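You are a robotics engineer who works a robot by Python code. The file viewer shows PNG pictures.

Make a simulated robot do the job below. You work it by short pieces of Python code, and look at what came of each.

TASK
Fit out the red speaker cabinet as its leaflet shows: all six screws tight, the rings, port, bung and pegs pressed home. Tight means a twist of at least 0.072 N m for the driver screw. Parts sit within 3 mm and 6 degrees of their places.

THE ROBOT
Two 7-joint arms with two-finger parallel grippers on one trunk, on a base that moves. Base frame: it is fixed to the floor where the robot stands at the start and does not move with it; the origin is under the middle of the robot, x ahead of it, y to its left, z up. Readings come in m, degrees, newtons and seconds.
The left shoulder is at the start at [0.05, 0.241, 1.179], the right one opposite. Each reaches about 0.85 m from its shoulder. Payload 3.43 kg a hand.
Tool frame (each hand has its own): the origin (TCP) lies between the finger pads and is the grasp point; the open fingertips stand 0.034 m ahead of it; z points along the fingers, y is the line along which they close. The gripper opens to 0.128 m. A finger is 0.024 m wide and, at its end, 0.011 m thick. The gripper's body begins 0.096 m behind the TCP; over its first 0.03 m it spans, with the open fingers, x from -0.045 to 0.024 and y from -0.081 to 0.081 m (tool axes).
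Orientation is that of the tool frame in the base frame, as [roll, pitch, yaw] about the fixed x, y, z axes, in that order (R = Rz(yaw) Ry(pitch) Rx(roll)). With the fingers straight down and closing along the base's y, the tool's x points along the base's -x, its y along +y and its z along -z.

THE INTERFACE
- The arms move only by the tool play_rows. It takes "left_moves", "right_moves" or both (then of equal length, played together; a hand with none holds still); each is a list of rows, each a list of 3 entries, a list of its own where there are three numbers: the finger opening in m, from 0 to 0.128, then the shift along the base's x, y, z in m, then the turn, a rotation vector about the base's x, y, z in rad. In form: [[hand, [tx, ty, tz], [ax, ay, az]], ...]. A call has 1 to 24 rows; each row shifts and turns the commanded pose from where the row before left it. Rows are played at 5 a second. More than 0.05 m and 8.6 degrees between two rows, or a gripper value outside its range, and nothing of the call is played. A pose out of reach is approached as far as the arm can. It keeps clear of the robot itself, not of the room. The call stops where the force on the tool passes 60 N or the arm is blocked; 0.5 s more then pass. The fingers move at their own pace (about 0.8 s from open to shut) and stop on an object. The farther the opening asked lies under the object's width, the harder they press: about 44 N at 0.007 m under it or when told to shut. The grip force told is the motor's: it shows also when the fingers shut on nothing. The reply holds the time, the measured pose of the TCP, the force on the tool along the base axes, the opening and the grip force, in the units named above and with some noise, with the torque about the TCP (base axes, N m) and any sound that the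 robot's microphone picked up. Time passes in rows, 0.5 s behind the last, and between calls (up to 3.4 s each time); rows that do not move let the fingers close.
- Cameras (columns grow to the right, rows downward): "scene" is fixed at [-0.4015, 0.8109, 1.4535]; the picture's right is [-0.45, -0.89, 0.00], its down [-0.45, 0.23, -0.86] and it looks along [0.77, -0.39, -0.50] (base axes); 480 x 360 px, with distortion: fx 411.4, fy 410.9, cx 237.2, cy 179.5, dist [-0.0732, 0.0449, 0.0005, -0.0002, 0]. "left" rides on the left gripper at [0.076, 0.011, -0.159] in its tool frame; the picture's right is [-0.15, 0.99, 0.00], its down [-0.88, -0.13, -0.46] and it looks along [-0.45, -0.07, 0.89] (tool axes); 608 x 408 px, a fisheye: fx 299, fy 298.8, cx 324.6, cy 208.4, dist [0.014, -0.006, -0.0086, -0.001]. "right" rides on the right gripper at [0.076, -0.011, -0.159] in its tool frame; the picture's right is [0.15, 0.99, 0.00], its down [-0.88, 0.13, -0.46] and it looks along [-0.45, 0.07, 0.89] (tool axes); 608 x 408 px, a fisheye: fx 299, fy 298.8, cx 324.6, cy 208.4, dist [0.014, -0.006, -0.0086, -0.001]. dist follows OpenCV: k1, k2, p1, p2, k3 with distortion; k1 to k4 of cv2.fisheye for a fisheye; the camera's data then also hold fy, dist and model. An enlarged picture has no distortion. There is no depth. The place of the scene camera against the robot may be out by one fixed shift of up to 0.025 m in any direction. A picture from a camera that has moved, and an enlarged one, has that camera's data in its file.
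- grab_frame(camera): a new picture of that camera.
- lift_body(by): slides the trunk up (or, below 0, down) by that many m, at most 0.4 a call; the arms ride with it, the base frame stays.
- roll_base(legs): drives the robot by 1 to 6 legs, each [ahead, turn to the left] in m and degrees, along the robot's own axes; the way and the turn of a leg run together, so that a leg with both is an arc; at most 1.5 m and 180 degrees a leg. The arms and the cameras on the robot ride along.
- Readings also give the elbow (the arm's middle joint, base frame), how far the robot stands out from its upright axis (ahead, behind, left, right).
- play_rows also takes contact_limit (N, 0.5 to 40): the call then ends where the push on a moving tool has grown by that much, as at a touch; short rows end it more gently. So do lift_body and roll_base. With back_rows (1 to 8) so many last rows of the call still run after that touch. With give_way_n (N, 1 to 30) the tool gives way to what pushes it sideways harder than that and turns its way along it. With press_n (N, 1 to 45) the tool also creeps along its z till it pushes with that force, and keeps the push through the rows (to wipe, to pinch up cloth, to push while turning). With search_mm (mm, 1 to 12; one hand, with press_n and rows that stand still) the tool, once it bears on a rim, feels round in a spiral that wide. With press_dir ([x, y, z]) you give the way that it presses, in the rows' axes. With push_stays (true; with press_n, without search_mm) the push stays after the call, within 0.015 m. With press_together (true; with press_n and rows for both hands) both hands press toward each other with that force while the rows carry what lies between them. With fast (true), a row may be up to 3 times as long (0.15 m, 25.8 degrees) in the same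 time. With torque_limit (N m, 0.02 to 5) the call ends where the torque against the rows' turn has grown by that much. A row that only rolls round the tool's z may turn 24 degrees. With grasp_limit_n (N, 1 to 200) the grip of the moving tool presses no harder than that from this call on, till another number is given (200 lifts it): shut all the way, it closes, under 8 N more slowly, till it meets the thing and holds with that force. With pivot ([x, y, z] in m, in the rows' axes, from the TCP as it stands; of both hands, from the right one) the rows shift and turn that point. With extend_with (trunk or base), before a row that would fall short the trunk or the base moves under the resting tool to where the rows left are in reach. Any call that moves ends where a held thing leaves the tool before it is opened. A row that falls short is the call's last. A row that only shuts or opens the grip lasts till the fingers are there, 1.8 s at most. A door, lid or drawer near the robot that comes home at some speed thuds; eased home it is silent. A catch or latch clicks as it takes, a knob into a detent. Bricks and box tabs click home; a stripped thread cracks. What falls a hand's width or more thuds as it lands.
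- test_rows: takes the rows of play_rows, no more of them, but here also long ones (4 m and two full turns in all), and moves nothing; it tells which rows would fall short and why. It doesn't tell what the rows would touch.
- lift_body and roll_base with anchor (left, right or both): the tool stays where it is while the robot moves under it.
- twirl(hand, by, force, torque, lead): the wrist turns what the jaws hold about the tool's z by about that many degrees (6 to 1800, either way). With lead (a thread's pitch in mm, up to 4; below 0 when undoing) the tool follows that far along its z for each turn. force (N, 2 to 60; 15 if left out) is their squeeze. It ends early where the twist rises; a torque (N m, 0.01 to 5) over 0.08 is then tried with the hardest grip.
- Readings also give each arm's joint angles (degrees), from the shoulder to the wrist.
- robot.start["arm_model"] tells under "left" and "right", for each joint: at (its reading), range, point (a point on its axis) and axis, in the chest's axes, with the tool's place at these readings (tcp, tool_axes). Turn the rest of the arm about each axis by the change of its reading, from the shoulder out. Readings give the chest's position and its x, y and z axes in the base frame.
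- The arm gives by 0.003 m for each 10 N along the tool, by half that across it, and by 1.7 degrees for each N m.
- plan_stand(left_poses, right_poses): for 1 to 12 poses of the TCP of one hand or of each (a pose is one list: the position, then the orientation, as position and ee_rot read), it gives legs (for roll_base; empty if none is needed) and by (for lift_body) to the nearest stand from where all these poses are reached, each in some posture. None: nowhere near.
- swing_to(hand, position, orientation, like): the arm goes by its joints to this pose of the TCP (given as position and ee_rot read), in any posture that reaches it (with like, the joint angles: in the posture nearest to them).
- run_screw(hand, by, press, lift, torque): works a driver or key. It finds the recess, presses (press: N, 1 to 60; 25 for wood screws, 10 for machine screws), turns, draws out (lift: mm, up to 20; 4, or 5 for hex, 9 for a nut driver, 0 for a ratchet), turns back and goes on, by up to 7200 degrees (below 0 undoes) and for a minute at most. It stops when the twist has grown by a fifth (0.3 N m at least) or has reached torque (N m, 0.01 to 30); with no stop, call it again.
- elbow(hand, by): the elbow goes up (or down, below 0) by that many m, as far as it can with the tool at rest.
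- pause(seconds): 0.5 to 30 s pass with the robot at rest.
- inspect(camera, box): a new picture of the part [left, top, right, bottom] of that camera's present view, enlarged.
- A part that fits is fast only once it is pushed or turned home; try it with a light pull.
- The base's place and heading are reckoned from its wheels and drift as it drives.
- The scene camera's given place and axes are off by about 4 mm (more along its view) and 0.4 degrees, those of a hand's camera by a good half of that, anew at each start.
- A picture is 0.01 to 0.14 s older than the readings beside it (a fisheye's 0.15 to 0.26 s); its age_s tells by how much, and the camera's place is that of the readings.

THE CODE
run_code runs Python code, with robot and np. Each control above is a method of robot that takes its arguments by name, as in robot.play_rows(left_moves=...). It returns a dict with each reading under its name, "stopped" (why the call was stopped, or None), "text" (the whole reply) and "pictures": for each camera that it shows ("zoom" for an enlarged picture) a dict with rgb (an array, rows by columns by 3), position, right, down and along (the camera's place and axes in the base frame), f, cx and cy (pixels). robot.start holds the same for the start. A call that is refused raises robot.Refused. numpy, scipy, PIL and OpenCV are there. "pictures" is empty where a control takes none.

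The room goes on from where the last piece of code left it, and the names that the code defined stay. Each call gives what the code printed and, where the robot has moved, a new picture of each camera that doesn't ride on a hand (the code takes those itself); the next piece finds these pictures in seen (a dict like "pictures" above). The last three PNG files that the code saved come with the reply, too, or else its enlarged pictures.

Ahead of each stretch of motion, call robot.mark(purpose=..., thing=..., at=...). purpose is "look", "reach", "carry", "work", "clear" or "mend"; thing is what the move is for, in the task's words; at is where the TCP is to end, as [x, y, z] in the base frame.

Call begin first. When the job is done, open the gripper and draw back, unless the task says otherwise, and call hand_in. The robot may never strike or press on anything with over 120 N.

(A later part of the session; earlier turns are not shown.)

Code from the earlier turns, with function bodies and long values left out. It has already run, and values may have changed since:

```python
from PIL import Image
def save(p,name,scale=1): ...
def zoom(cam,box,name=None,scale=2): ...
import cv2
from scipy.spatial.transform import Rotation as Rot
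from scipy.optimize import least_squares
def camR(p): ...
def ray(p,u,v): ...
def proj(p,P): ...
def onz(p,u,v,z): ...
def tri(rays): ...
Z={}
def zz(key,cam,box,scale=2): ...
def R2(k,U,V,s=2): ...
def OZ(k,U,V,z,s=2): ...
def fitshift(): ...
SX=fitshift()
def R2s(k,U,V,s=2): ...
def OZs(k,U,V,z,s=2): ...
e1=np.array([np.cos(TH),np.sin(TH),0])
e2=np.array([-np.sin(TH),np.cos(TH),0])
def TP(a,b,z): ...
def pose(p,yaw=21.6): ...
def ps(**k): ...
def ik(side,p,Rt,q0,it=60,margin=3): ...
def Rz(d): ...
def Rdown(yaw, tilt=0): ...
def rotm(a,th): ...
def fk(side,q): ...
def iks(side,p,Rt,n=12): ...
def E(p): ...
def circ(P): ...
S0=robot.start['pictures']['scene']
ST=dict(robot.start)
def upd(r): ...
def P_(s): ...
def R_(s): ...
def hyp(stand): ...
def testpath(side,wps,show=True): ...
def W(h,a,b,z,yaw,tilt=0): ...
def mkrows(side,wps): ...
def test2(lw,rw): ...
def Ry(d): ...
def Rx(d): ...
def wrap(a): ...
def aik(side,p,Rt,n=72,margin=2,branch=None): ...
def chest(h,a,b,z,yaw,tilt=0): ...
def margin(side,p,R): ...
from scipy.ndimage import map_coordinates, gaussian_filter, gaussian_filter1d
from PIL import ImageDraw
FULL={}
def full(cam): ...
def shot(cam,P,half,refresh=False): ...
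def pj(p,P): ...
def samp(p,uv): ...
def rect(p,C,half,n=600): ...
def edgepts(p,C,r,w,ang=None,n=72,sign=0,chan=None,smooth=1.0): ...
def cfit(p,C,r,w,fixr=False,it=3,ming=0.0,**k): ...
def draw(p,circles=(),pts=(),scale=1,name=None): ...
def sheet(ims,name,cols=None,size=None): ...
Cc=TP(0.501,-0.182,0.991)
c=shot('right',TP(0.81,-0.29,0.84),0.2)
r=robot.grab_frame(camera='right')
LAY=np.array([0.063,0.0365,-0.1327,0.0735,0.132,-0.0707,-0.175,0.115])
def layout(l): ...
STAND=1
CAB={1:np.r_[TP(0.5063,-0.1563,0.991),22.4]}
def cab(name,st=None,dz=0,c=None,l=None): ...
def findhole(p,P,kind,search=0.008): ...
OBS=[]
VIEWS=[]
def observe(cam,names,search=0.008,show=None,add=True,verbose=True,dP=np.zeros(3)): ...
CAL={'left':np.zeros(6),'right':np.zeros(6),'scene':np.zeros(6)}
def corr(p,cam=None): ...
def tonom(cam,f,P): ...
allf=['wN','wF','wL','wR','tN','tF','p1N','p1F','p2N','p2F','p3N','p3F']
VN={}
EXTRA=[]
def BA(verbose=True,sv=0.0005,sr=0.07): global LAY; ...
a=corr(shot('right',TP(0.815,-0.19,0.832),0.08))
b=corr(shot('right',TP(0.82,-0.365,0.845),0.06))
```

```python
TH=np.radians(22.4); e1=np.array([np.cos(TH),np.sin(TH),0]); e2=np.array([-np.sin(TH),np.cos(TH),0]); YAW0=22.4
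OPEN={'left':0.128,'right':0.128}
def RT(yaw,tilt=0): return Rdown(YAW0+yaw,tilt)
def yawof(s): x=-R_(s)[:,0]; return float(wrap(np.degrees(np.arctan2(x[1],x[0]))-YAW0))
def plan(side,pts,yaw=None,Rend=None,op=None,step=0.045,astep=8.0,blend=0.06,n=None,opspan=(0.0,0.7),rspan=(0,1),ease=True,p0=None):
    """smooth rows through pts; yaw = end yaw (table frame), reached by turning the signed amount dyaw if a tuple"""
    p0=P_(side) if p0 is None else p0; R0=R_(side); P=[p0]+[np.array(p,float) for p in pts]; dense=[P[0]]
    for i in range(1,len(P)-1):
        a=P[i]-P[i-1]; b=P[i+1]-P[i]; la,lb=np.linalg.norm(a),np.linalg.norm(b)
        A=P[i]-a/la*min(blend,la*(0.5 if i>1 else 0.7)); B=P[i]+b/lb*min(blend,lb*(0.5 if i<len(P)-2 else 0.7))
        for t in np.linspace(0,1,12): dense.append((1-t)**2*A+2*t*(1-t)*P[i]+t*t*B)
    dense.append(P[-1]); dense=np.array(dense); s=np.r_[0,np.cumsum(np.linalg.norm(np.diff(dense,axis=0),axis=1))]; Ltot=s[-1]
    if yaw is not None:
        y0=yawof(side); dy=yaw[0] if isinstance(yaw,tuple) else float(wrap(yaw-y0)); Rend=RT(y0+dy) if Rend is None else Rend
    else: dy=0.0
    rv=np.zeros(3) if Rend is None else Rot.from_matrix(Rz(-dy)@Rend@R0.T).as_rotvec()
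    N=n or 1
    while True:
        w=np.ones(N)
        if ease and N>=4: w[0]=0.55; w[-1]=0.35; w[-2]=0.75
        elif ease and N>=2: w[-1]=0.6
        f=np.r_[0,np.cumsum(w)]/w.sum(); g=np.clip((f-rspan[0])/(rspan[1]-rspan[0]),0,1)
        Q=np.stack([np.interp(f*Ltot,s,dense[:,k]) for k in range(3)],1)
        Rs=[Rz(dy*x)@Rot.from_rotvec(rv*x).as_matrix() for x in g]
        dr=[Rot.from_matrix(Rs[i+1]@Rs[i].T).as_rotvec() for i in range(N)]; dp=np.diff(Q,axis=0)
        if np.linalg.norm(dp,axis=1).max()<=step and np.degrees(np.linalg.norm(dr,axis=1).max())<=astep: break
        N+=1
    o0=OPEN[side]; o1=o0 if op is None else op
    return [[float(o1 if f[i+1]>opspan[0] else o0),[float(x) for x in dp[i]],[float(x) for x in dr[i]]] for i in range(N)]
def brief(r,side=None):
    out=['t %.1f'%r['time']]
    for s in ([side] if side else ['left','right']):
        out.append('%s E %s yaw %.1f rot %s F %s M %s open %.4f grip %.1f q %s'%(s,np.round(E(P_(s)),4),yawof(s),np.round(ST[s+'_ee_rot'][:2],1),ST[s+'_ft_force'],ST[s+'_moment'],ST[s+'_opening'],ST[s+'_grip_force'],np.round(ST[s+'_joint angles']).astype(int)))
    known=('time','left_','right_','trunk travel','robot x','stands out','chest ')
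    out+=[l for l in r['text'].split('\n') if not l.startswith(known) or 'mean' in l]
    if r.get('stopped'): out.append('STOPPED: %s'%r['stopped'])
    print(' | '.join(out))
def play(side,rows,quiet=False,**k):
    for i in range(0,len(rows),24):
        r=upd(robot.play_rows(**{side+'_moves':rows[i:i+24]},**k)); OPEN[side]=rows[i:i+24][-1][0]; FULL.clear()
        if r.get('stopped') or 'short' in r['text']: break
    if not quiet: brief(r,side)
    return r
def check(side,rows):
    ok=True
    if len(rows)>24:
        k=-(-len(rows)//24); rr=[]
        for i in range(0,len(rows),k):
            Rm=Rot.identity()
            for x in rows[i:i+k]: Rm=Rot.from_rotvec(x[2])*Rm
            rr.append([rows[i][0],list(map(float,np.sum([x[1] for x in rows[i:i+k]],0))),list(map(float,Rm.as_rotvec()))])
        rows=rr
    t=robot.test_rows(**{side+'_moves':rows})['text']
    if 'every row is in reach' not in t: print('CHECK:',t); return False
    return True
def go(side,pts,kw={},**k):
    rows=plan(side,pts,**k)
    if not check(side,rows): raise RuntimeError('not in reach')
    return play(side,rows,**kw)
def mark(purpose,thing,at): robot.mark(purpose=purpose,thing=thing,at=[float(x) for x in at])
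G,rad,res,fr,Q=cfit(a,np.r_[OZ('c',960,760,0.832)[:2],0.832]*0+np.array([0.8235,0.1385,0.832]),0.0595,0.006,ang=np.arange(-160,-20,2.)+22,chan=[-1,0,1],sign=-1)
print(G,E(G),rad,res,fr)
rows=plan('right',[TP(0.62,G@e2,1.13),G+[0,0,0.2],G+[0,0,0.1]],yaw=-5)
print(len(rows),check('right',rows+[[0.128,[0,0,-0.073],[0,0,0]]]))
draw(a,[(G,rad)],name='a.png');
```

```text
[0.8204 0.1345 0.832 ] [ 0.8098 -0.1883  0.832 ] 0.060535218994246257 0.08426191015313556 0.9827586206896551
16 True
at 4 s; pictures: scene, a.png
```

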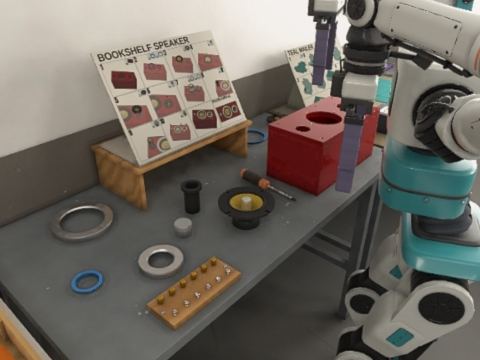

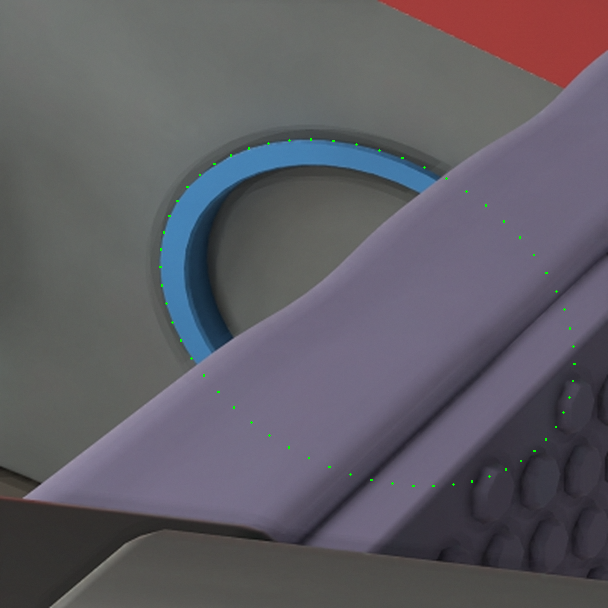

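```python
mark('reach','large gasket ring',G+[0,0,0.03])
go('right',[TP(0.62,G@e2,1.13),G+[0,0,0.2],G+[0,0,0.085]],yaw=-5)
f=full('right'); save(f,'R.png',1.5)
a1=corr(shot('right',G,0.075)); G1,rad,res,fr,Q=cfit(a1,G,0.0605,0.005,chan=[-1,0,1],sign=-1); print(G1,E(G1),rad,res,fr)
draw(a1,[(G1,rad)],scale=2,name='a.png');
```

```text
t 8.1 | right E [ 0.8106 -0.19    0.9175] yaw -4.8 rot [-179.9    0.1] F [1.4, 0.5, -1.8] M [0.01, -0.02, 0.01] open 0.1279 grip 0.1 q [  93   40 -102   57  -83   83 -137] | right joints allow a turn about the tool's z of: [310.0, -30.0]
[0.8214 0.1325 0.832 ] [ 0.8099 -0.1905  0.832 ] 0.058254722132449886 0.03653814334511965 1.0
at 8 s; pictures: scene, R.png, a.png
```

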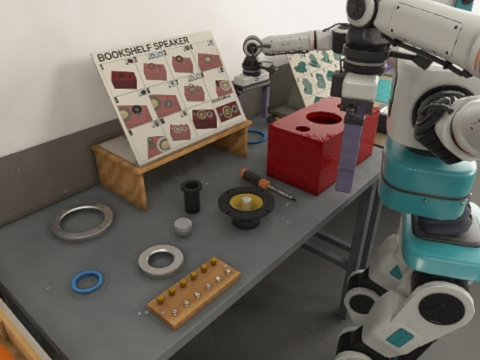

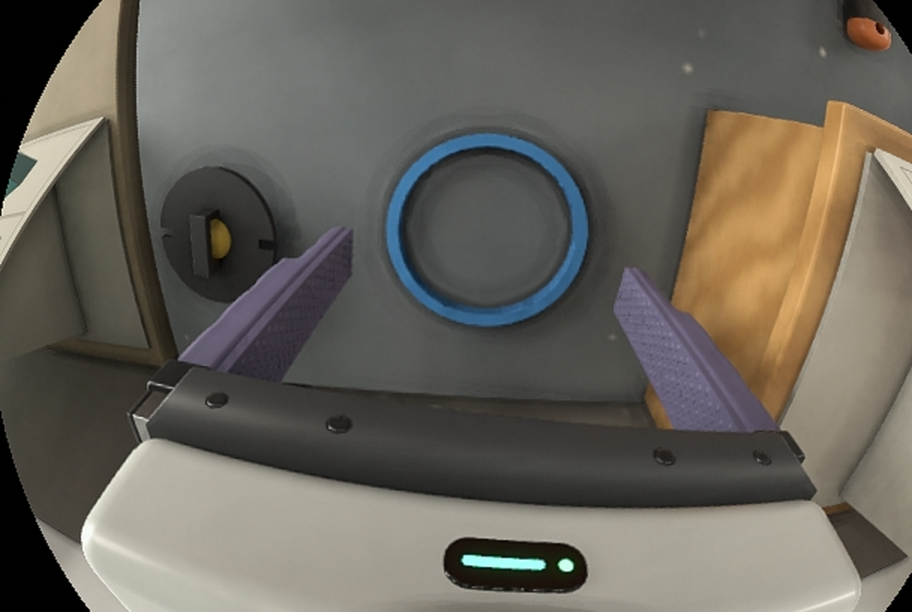

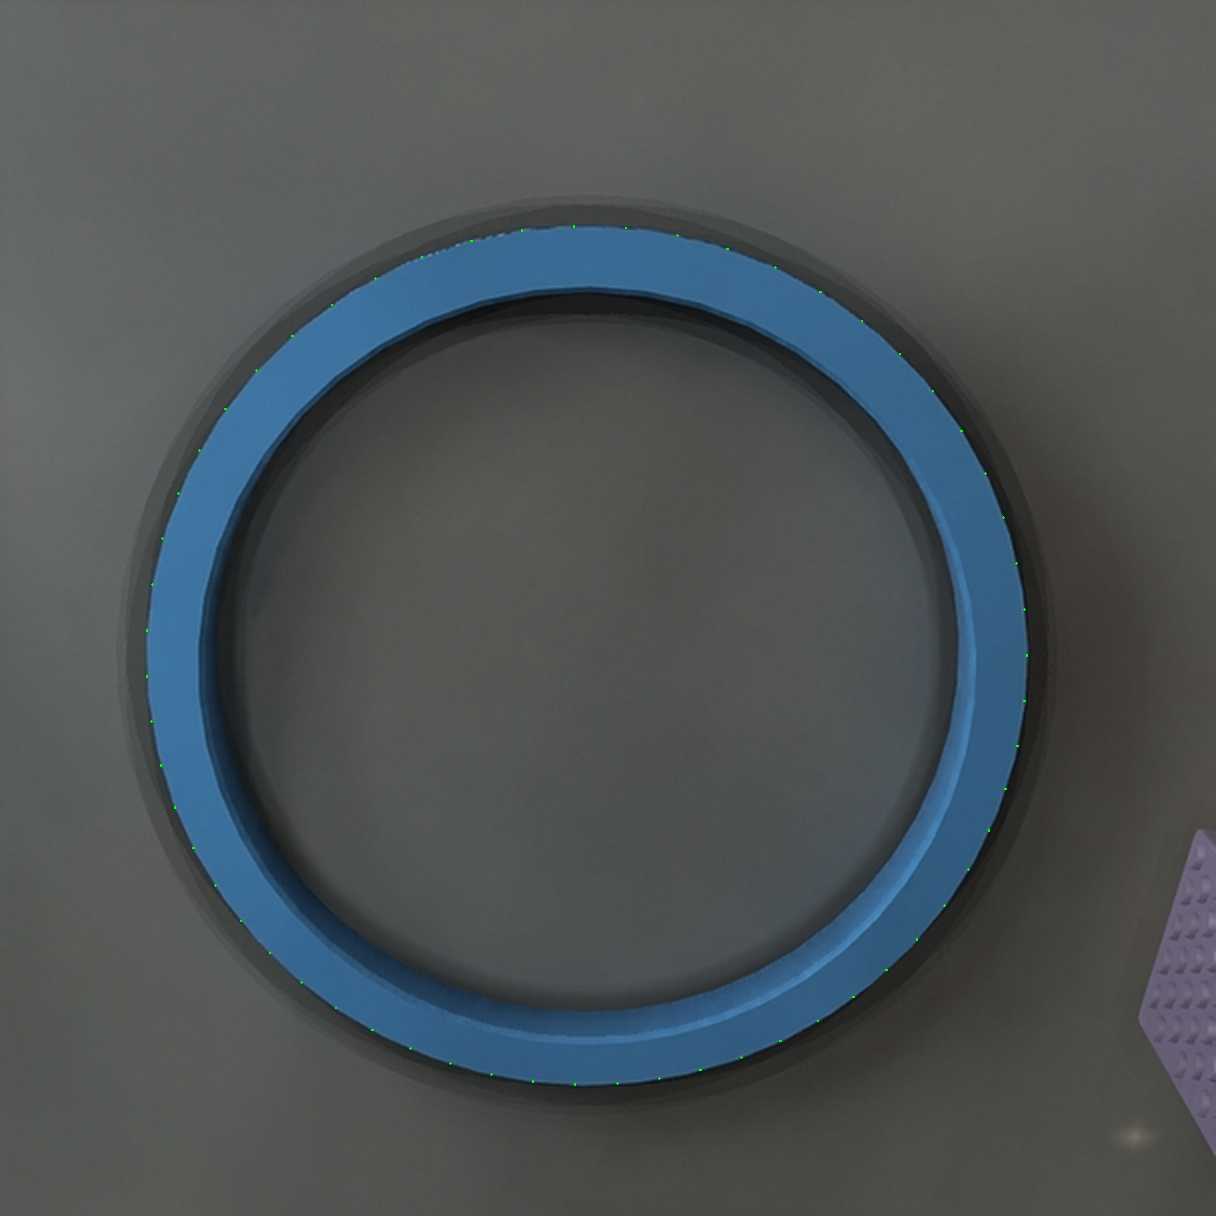

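```python
def toolpose(p): # tool pose from the (uncorrected) camera pose
    return p['tp'],p['tR']
def T2W(side,v): return P_(side)+R_(side)@np.array(v)
ims=[]
for sy in (1,-1):
    P=T2W('right',[0,sy*0.064,0.034]); p=corr(shot('right',P,0.02))
    ims.append(draw(p,pts=[T2W('right',[sx*0.012,sy*0.064,z]) for sx in (1,-1) for z in (0.034,0.014)]))
Z['tw1']=corr(shot('right',TP(0.817,-0.36,0.845),0.055)); ims.append(draw(Z['tw1'])); Z['tw0']=b; ims.append(draw(b))
sheet(ims,'a.png',cols=2)
def jointcircle(views,C,r):
    # views: list of (pic, edge points on plane C.z)
    rays=[]
    for p,Q in views:
        d=Q-p['position']; rays.append((np.array(p['position']),d))
    def f(x):
        out=[]
        for o,d in rays:
            P=o+d*((x[2]-o[2])/d[:,2])[:,None]; out.append((np.hypot(P[:,0]-x[0],P[:,1]-x[1])-x[3])*1000)
        return np.concatenate(out)
    s=least_squares(f,np.r_[C,r],loss='cauchy',f_scale=0.3,x_scale=1e-3); return s.x,np.median(np.abs(s.fun))
Q0=edgepts(a,G,0.0605,0.003,ang=np.arange(-100,-10,2.)+22,chan=[-1,0,1],sign=-1)[0]
print(jointcircle([(a,Q0),(a1,Q)],G1,rad))
```

```text
(array([0.8212, 0.1325, 0.8325, 0.0581]), np.float64(0.039795834971736305))
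at 8 s; pictures: a.png
```

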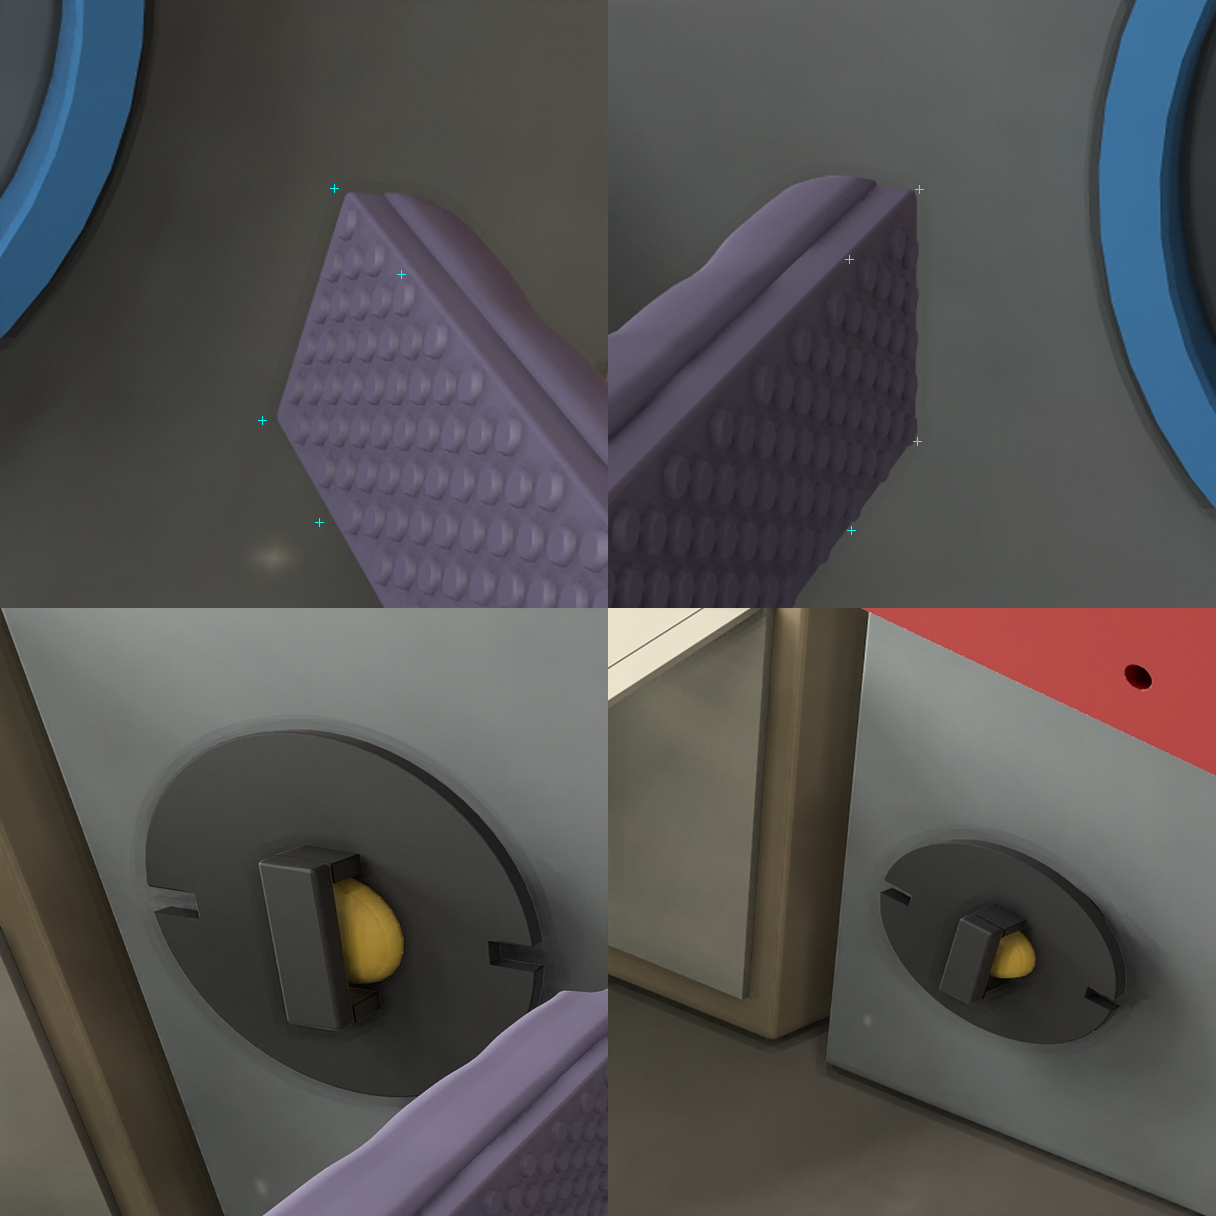

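```python
def t2(a_,b_): return tri([ray(Z['tw1'],a_[0],a_[1]-608),ray(Z['tw0'],b_[0]-608,b_[1]-608)])
for n,(a_,b_) in dict(sl1=((196,891),(911,897)),sl2=((199,918),(906,907)),sr1=((488,940),(1089,987)),sr2=((490,964),(1085,996)),b1=((259,863),(959,919)),b2=((318,868),(993,929)),b3=((338,1028),(972,1004)),b4=((286,1024),(940,988)),spot=((262,1187),(868,1020))).items():
    P,e=t2(a_,b_); print(n,E(P),e)
for s in ['left','right']:
    f=full(s); print(s,R_(s).T@(np.array(f['position'])-P_(s)),'\n',R_(s).T@camR(f))
f=Z['Rc0']; R0=Rot.from_euler('xyz',robot.start['right_ee_rot'],degrees=True).as_matrix(); print(R0.T@(np.array(f['position'])-robot.start['right_position']),'\n',R0.T@camR(f))
f=Z['Lc0']; R0=Rot.from_euler('xyz',robot.start['left_ee_rot'],degrees=True).as_matrix(); print(R0.T@(np.array(f['position'])-robot.start['left_position']),'\n',R0.T@camR(f))
FT={}
ims=[]
for s in ['right','left']:
    for sy in (1,-1):
        P=T2W(s,[0,sy*0.064,0.034]); p=shot(s,P,0.012); FT[s,sy]=p; ims.append(draw(p))
sheet(ims,'a.png',cols=2)
```

```text
sl1 [ 0.8035 -0.388   0.8503] [0.7, 0.7]
sl2 [ 0.8103 -0.3903  0.8491] [0.6, 0.6]
sr1 [ 0.811  -0.3229  0.8494] [0.1, 0.1]
sr2 [ 0.8174 -0.3245  0.8479] [0.2, 0.2]
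b1 [ 0.7923 -0.361   0.8637] [0.5, 0.5]
b2 [ 0.7937 -0.3518  0.8597] [0.7, 0.7]
b3 [ 0.8291 -0.3526  0.8646] [0.0, 0.0]
b4 [ 0.8297 -0.3658  0.8627] [0.0, 0.0]
spot [ 0.9024 -0.4218  0.8207] [0.3, 0.3]
left [ 0.0739  0.0109 -0.1593] 
 [[-0.1459 -0.88   -0.4521]
 [ 0.9893 -0.1296 -0.0671]
 [ 0.0006 -0.4571  0.8895]]
right [ 0.0763 -0.0114 -0.1595] 
 [[ 0.1467 -0.8812 -0.4492]
 [ 0.9892  0.131   0.066 ]
 [ 0.0007 -0.454   0.891 ]]
[ 0.0768 -0.0093 -0.16  ] 
 [[ 0.1462 -0.8815 -0.449 ]
 [ 0.9893  0.1285  0.0698]
 [-0.0037 -0.4544  0.8908]]
[ 0.0768  0.0146 -0.1587] 
 [[-0.1463 -0.8807 -0.4505]
 [ 0.9892 -0.1306 -0.0659]
 [-0.0008 -0.4554  0.8904]]
at 8 s; pictures: a.png
```

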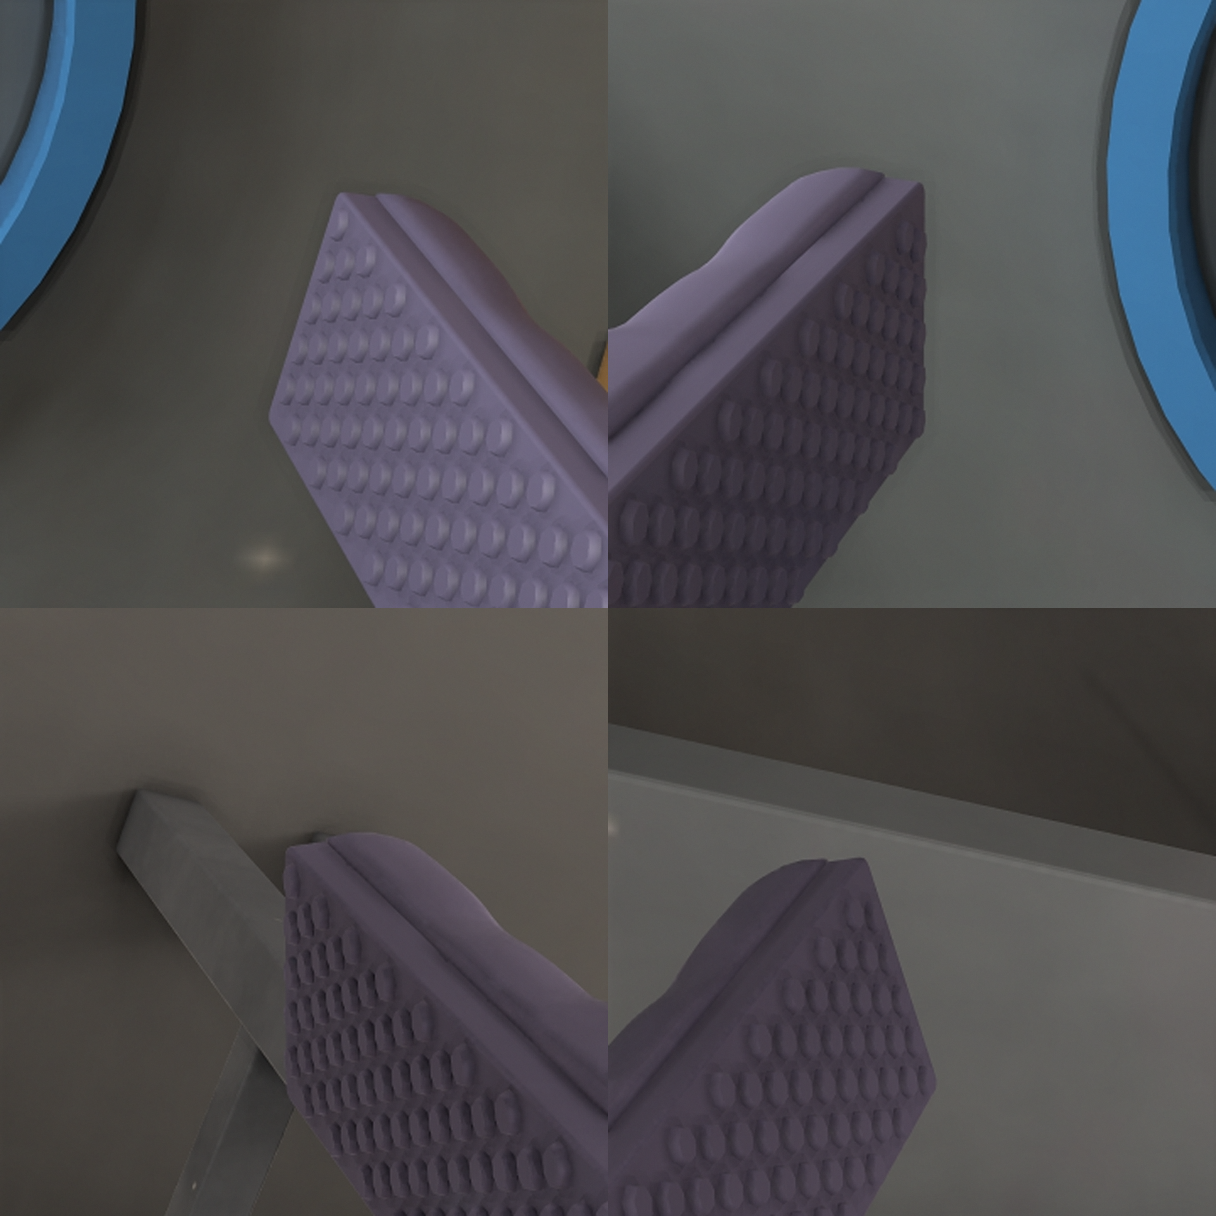

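```python
def orth(M): return Rot.from_matrix(M).as_matrix()
MOUNT={'right':(np.array([0.076,-0.01125,-0.159]),orth(np.array([[0.1464,0.9892,0],[-0.881,0.1303,-0.4548],[-0.4499,0.0666,0.8906]]).T)),
       'left':(np.array([0.076,0.01125,-0.159]),orth(np.array([[-0.1464,0.9892,0],[-0.881,-0.1303,-0.4548],[-0.4499,-0.0666,0.8906]]).T))}
def cdir(p,u,v): d=np.array([(u-p['cx'])/p['f'],(v-p['cy'])/p['f'],1]); return d/np.linalg.norm(d)
FO={'right':[(1,1,cdir(FT['right',1],340,191)),(-1,1,cdir(FT['right',1],268,417)),(1,-1,cdir(FT['right',-1],315,182)),(-1,-1,cdir(FT['right',-1],317,435))],
    'left':[(1,1,cdir(FT['left',1],285,238)),(-1,1,cdir(FT['left',1],287,475)),(1,-1,cdir(FT['left',-1],257,249)),(-1,-1,cdir(FT['left',-1],329,477))]}
def HE(side,cal=None):
    x=(CAL if cal is None else cal)[side]; t,M=MOUNT[side]; return t+M@x[:3],M@Rot.from_rotvec(x[3:]).as_matrix()
def fing(side,cal):
    t,M=HE(side,cal); out=[]
    for sx,sy,d in FO[side]:
        D=M@d; P=t+D*(0.034-t[2])/D[2]; out.append(P[:2])
    return np.array(out)
def fres(l,cal,cb,vn):
    r=[]
    for s in ['left','right']:
        o=fing(s,cal); r+=[o[:,0].mean()/0.0002,o[:,1].mean()/0.0002,((o[0,1]+o[1,1]-o[2,1]-o[3,1])/4-0.0644)/0.0004,(o[0,0]+o[1,0]-o[2,0]-o[3,0])/2/0.0003]
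    return np.array(r)
for s in FO: print(s,fing(s,{s:np.zeros(6)})*1000)
EXTRA[:]=[fres]
BA(sv=0.0012,sr=0.1)
for s in FO: print(s,fing(s,CAL)*1000)
```

```text
right [[ 12.1029  65.0296]
 [-11.1194  64.9206]
 [ 12.1068 -63.7514]
 [-11.7899 -63.4164]]
left [[ 10.0258  63.738 ]
 [-12.5528  63.7748]
 [  9.8168 -66.9137]
 [-13.8687 -66.9605]]
rms obs 0.17 max 0.5 lay [  64.29   37.22 -134.5    74.37  134.6   -72.16 -178.58  115.  ]
left [ 0.84 -1.53  1.63  1.53  1.59  3.94] sd [0.47 0.44 0.99 1.93 1.94 1.62]
right [-0.16  0.53 -0.31  1.45 -2.75  1.79] sd [0.53 0.51 0.99 2.29 2.21 1.61]
cab [ 0.5314  0.039   0.9869 22.2849] sd [2.19 1.51 0.11 2.14]
view noise [[-0.12 -0.12  0.09 -0.56 -0.04 -0.26]
 [ 0.12  0.12 -0.09  0.09  0.03  0.38]]
right [[ 11.661   64.5011]
 [-11.5846  64.315 ]
 [ 11.9536 -64.5441]
 [-11.9971 -64.2684]]
left [[ 11.2635  64.5712]
 [-11.0657  64.5389]
 [ 11.5671 -64.5221]
 [-11.8025 -64.6236]]
at 8 s; pictures: none, as the robot has not moved
```

```python
def corr(p,cam=None):
    cam=cam or p['cam']; x=CAL[cam]; raw=p.get('raw') or {k:p[k] for k in('position','right','down','along')}
    R0=orth(camR(raw)); R1=R0@Rot.from_rotvec(x[3:]).as_matrix(); q=dict(p); q['raw']=raw; q['cam']=cam
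    q['position']=np.array(raw['position'])+R0@x[:3]; q['right'],q['down'],q['along']=R1.T; return q
def tool_of(p):
    t,M=HE(p['cam']); Rt=camR(p)@M.T; return np.array(p['position'])-Rt@t,Rt
def S(cam,P,half): 
    if cam not in FULL: full(cam)
    return corr(shot(cam,tonom(cam,FULL[cam],np.asarray(P,float)),half))
a1=S('right',G1,0.075); G1,rad,res,fr,Q=cfit(a1,G1,0.058,0.003,chan=[-1,0,1],sign=-1)
Ci,ri,_,_,_=cfit(a1,G1,0.050,0.002,ang=np.arange(140,260,3.),chan=[-1,0,1],sign=1); print('inner',Ci,ri)
Cb,rb,rs_,fr_,Qb=cfit(a1,G1+[0,0,-0.011],0.050,0.002,ang=np.arange(-20,60,2.),chan=[-1,0,1],sign=1,fixr=True); print('bottom',E(Cb-G1),rs_,fr_)
tp,tR=tool_of(a1); print(G1,rad,'tool',tp,P_('right'),Rot.from_matrix(tR).as_euler('xyz',degrees=True))
d=np.r_[(G1-tp)[:2],0.8275+0.034-(tp[2]+P_('right')[2])/2]; print(d)
def rel(side,d,op=None,dR=None,n=None,kw={},step=0.03,quiet=False,tail=0):
    d=np.array(d,float); N=n or max(1,int(np.ceil(np.linalg.norm(d)/step)))
    rv=np.zeros(3) if dR is None else np.array(dR,float); N=max(N,int(np.ceil(np.degrees(np.linalg.norm(rv))/8)))
    w=np.ones(N); 
    if N>=2 and n is None: w=np.r_[w,0.4]
    w/=w.sum(); o=OPEN[side] if op is None else op
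    rows=[[float(o),list(map(float,d*x)),list(map(float,rv*x))] for x in w]+[[float(o),[0,0,0],[0,0,0]]]*tail
    return play(side,rows,quiet=quiet,**kw)
def grip(side,op,lim=None,n=1):
    return play(side,[[float(op),[0,0,0],[0,0,0]]]*n,**({} if lim is None else dict(grasp_limit_n=lim)))
mark('reach','large gasket ring',tp+d)
rel('right',d)
a2=S('right',G1,0.075); G2,rad2,res,fr,Q2=cfit(a2,G1,0.058,0.003,chan=[-1,0,1],sign=-1); tp2,tR2=tool_of(a2)
print(G2,rad2,res,fr,tR2.T@(G2-tp2),jointcircle([(a1,Q),(a2,Q2)],G1,rad))
draw(a2,[(G2,rad2)],scale=1.5,name='a.png');
```

```text
inner [0.8205 0.1312 0.832 ] 0.04986628391429147
bottom [ 0.0017 -0.0001 -0.011 ] 0.06199297153521369 1.0
[0.8216 0.1319 0.832 ] 0.058151079507411066 tool [0.8215 0.1329 0.9179] [0.8218 0.1332 0.9175] [-179.8513    0.0573 -162.3832]
[ 0.0001 -0.001  -0.0562]
t 9.0 | right E [ 0.8094 -0.1897  0.8612] yaw -4.8 rot [-179.9    0.1] F [-0.3, -1.1, 0.0] M [-0.01, -0.02, 0.03] open 0.1279 grip 0.0 q [  87   39 -102   55  -84   78 -138] | right joints allow a turn about the tool's z of: [310.0, -30.0]
[0.8214 0.1321 0.832 ] 0.05760914735814192 0.04887082620578728 1.0 [ 0.0005 -0.0006  0.0304] (array([0.823 , 0.1327, 0.8274, 0.0591]), np.float64(0.12688958410453366))
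at 9 s; pictures: scene, a.png
```

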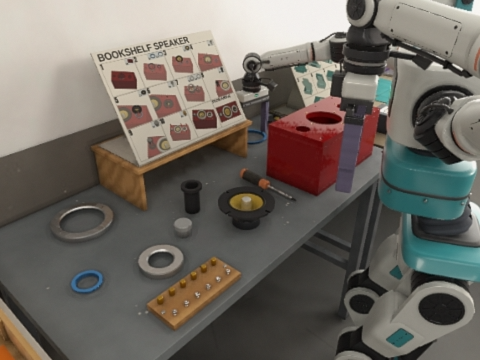

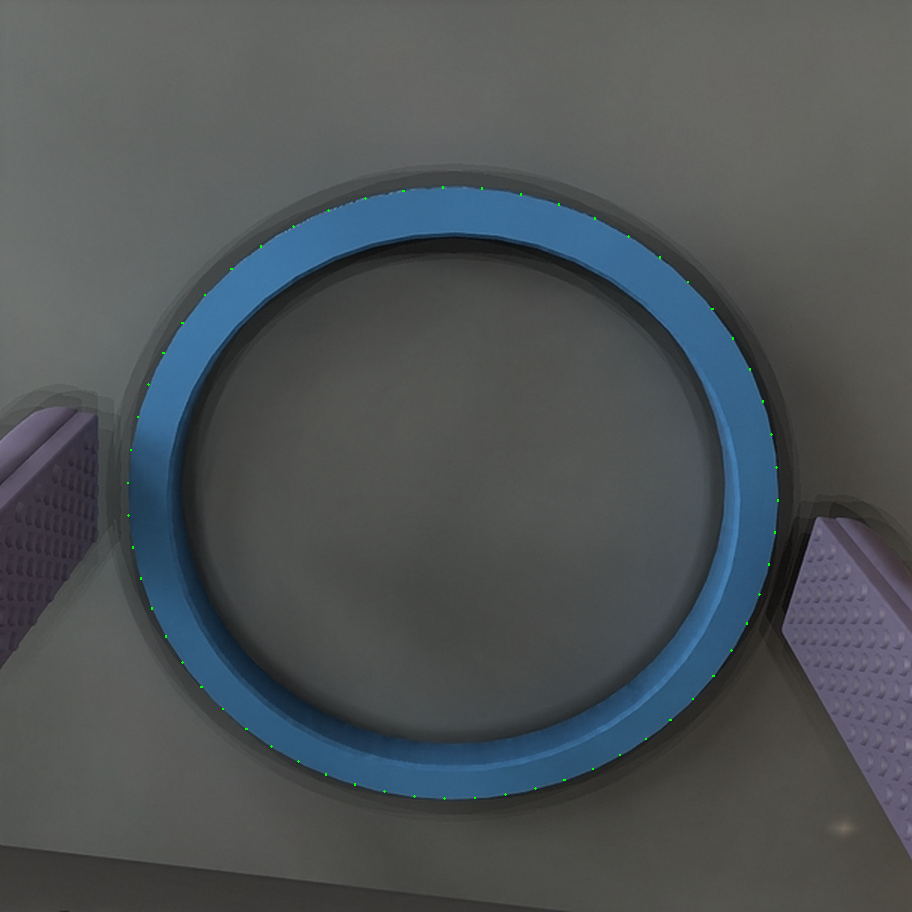

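```python
FULL.clear()
a3=S('right',G1,0.075); G3,rad3,res,fr,Q3=cfit(a3,G1,0.058,0.003,chan=[-1,0,1],sign=-1); tp3,tR3=tool_of(a3)
print(G3,rad3,a3['position'],a2['position'],a1['position'],a3['age_s'],a1['age_s'])
a0=corr(dict(a,raw={k:c[k] if 'raw' not in c else c['raw'][k] for k in('position','right','down','along')}),'right')
Q0=edgepts(a0,G1,0.058,0.005,ang=np.arange(-100,-10,2.)+22,chan=[-1,0,1],sign=-1)[0]
print(jointcircle([(a0,Q0),(a3,Q3)],G1,rad),jointcircle([(a0,Q0),(a1,Q)],G1,rad),jointcircle([(a3,Q3),(a1,Q)],G1,rad))
sp=S('scene',TP(0.81,-0.17,0.835),0.07); save(sp,'a.png',2)
fl=S('right',T2W('right',[0,0.06,0.034]),0.015); save(fl,'b.png',1.5)
```

```text
[0.8214 0.132  0.832 ] 0.05760883041117136 [0.7528 0.0992 1.0218] [0.7528 0.0992 1.0218] [0.7526 0.0995 1.0774] 0.215 0.234
(array([0.8201, 0.1314, 0.8354, 0.0566]), np.float64(0.08375223283137168)) (array([0.8213, 0.1317, 0.833 , 0.0579]), np.float64(0.07397423007231979)) (array([0.823 , 0.1327, 0.8274, 0.0591]), np.float64(0.12116895457666907))
at 9 s; pictures: a.png, b.png
```

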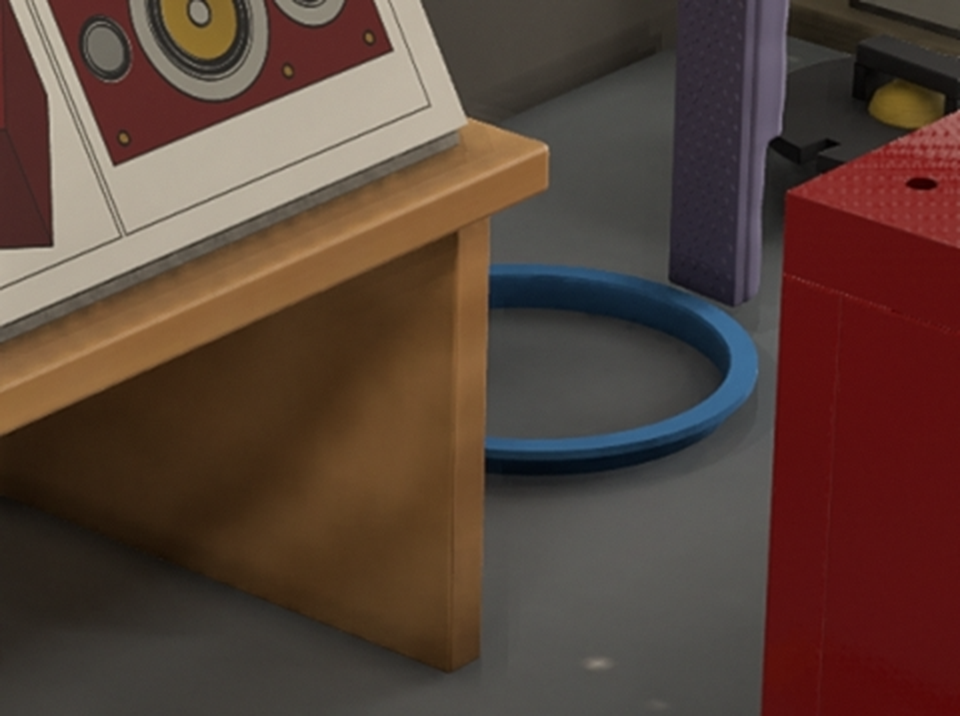

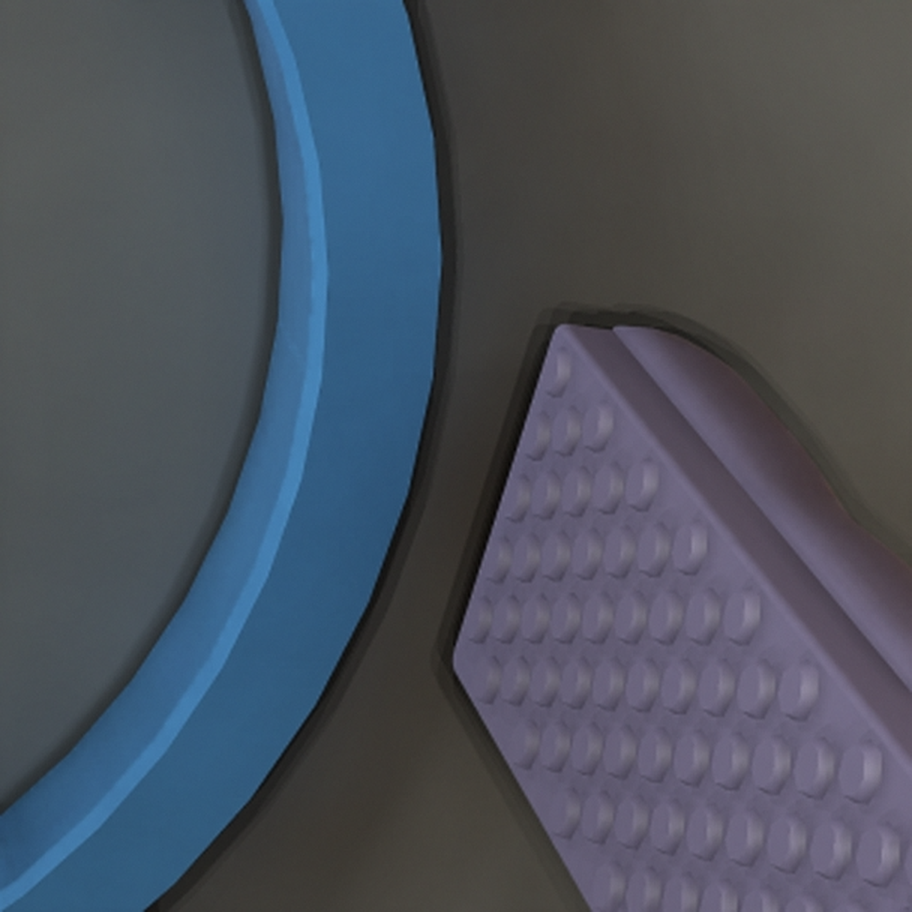

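```python
CAL['scene']=np.r_[camR(S0).T@SX[:3],camR(S0).T@SX[3:]]
sp=corr(sp); F1=tp3+tR3@np.array([-0.012,-0.0644,0.034]); F2=tp3+tR3@np.array([0.012,-0.0644,0.034])
offs=[]
for F,(U,V) in ((F1,(668.5,281)),(F2,(736,305))):
    o,d=ray(sp,U/2-.25,V/2-.25); offs.append((np.eye(3)-np.outer(d,d))@(F-o))
print(np.array(offs)*1000)
sq=dict(sp); sq['position']=sp['position']+np.mean(offs,0)
pts=[(500,264),(600,267),(690,293),(758,368),(735,409),(640,440),(520,449)]
Qs=np.array([onz(sq,U/2-.25,V/2-.25,0.832) for U,V in pts])
x,e=jointcircle([(sq,Qs),(a3,Q3[::8])],G1,0.058); print(x,e,'in tool',tR3.T@(x[:3]-tp3))
```

```text
[[ 5.584  12.8619 -4.3232]
 [ 5.4291 12.7189 -4.8201]]
[0.8216 0.1322 0.8313 0.0578] 0.10090529030580553 in tool [ 0.0002 -0.0006  0.0311]
at 9 s; pictures: none, as the robot has not moved
```

```python
play('right',[[0.1,[0,0,-0.0008],[0,0,0]],[0.1,[0,0,0],[0,0,0]]],grasp_limit_n=15)
print(ST['right_opening'])
Wc=cab('W'); print(E(Wc))
rows=plan('right',[G1+[0,0,0.235],Wc+[0,0,0.085],Wc+[0,0,0.06]],yaw=5,blend=0.05)
print(len(rows),check('right',rows))
```

```text
t 10.6 | right E [ 0.8102 -0.1896  0.8607] yaw -4.8 rot [-179.9    0.1] F [-0.3, 0.4, 0.7] M [0.0, 0.02, 0.02] open 0.1171 grip 11.6 q [  87   39 -102   54  -84   77 -138] | right joints allow a turn about the tool's z of: [310.0, -30.0]
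0.1171
[ 0.5062 -0.1664  0.9869]
13 True
at 11 s; pictures: scene
```

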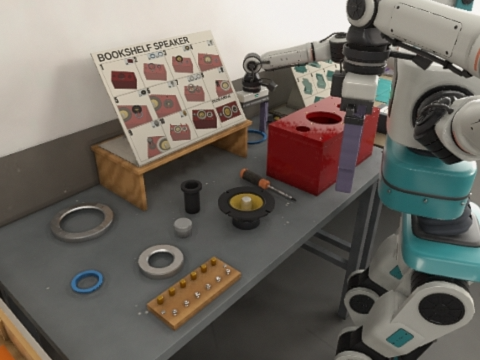

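```python
def still(side,n=2): return [[float(OPEN[side]),[0,0,0],[0,0,0]]]*n
mark('carry','large gasket ring',Wc+[0,0,0.036])
play('right',rows+still('right',1))
save(full('right'),'R.png',1.5)
observe('right',allf,show='a.png'); BA(sv=0.0012,sr=0.1)
```

```text
t 13.9 | right E [ 0.5053 -0.1663  1.0468] yaw 5.2 rot [179.9  -0.1] F [-0.6, -0.1, -1.0] M [0.03, 0.04, 0.01] open 0.1171 grip 12.2 q [114  61 -93 131 -69  96 -92] | right joints allow a turn about the tool's z of: [270.0, -80.0]
wN [-1.4  2.7] r 4.19 res 0.02 fr 1.00 sc 176 True
wF [-1.3  3.9] r 4.21 res 0.03 fr 1.00 sc 102 True
wL [-4.7  2.5] r 4.91 res 0.27 fr 0.55 sc 34 False
wR [-0.6  3.3] r 4.25 res 0.26 fr 0.54 sc 46 False
tN [-0.   2.9] r 4.18 res 0.02 fr 1.00 sc 188 True
tF [-0.3  3.7] r 4.17 res 0.02 fr 1.00 sc 225 True
p1N [-2.7  3.3] r 3.41 res 0.02 fr 1.00 sc 84 True
p1F [7.1 0.8] r 2.10 res 0.19 fr 0.72 sc 11 False
p2N [-0.6  2.3] r 3.45 res 0.02 fr 1.00 sc 95 True
p2F [-1.   3.9] r 3.39 res 0.02 fr 1.00 sc 97 True
p3N [0.4 2.5] r 3.40 res 0.02 fr 1.00 sc 96 True
p3F [-0.3  4.4] r 3.39 res 0.02 fr 1.00 sc 109 True
rms obs 0.26 max 0.8 lay [  64.05   37.04 -134.06   74.04  134.08  -72.02 -178.05  115.  ]
left [ 0.75 -1.44  1.55  1.91  2.05  3.02] sd [0.47 0.44 0.97 1.91 1.91 1.62]
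right [ 0.57  0.34 -0.19  0.5  -6.07  2.12] sd [0.41 0.38 0.96 1.56 1.65 1.54]
cab [ 0.5299  0.0405  0.9883 22.4174] sd [1.18 0.93 0.1  1.42]
view noise [[-0.48  0.57 -0.22 -0.7   2.05  3.31]
 [ 0.16 -0.13 -0.02 -0.19 -0.08  1.04]
 [ 0.31 -0.43  0.24 -0.5  -2.66 -5.49]]
at 14 s; pictures: scene, R.png, a.png
```

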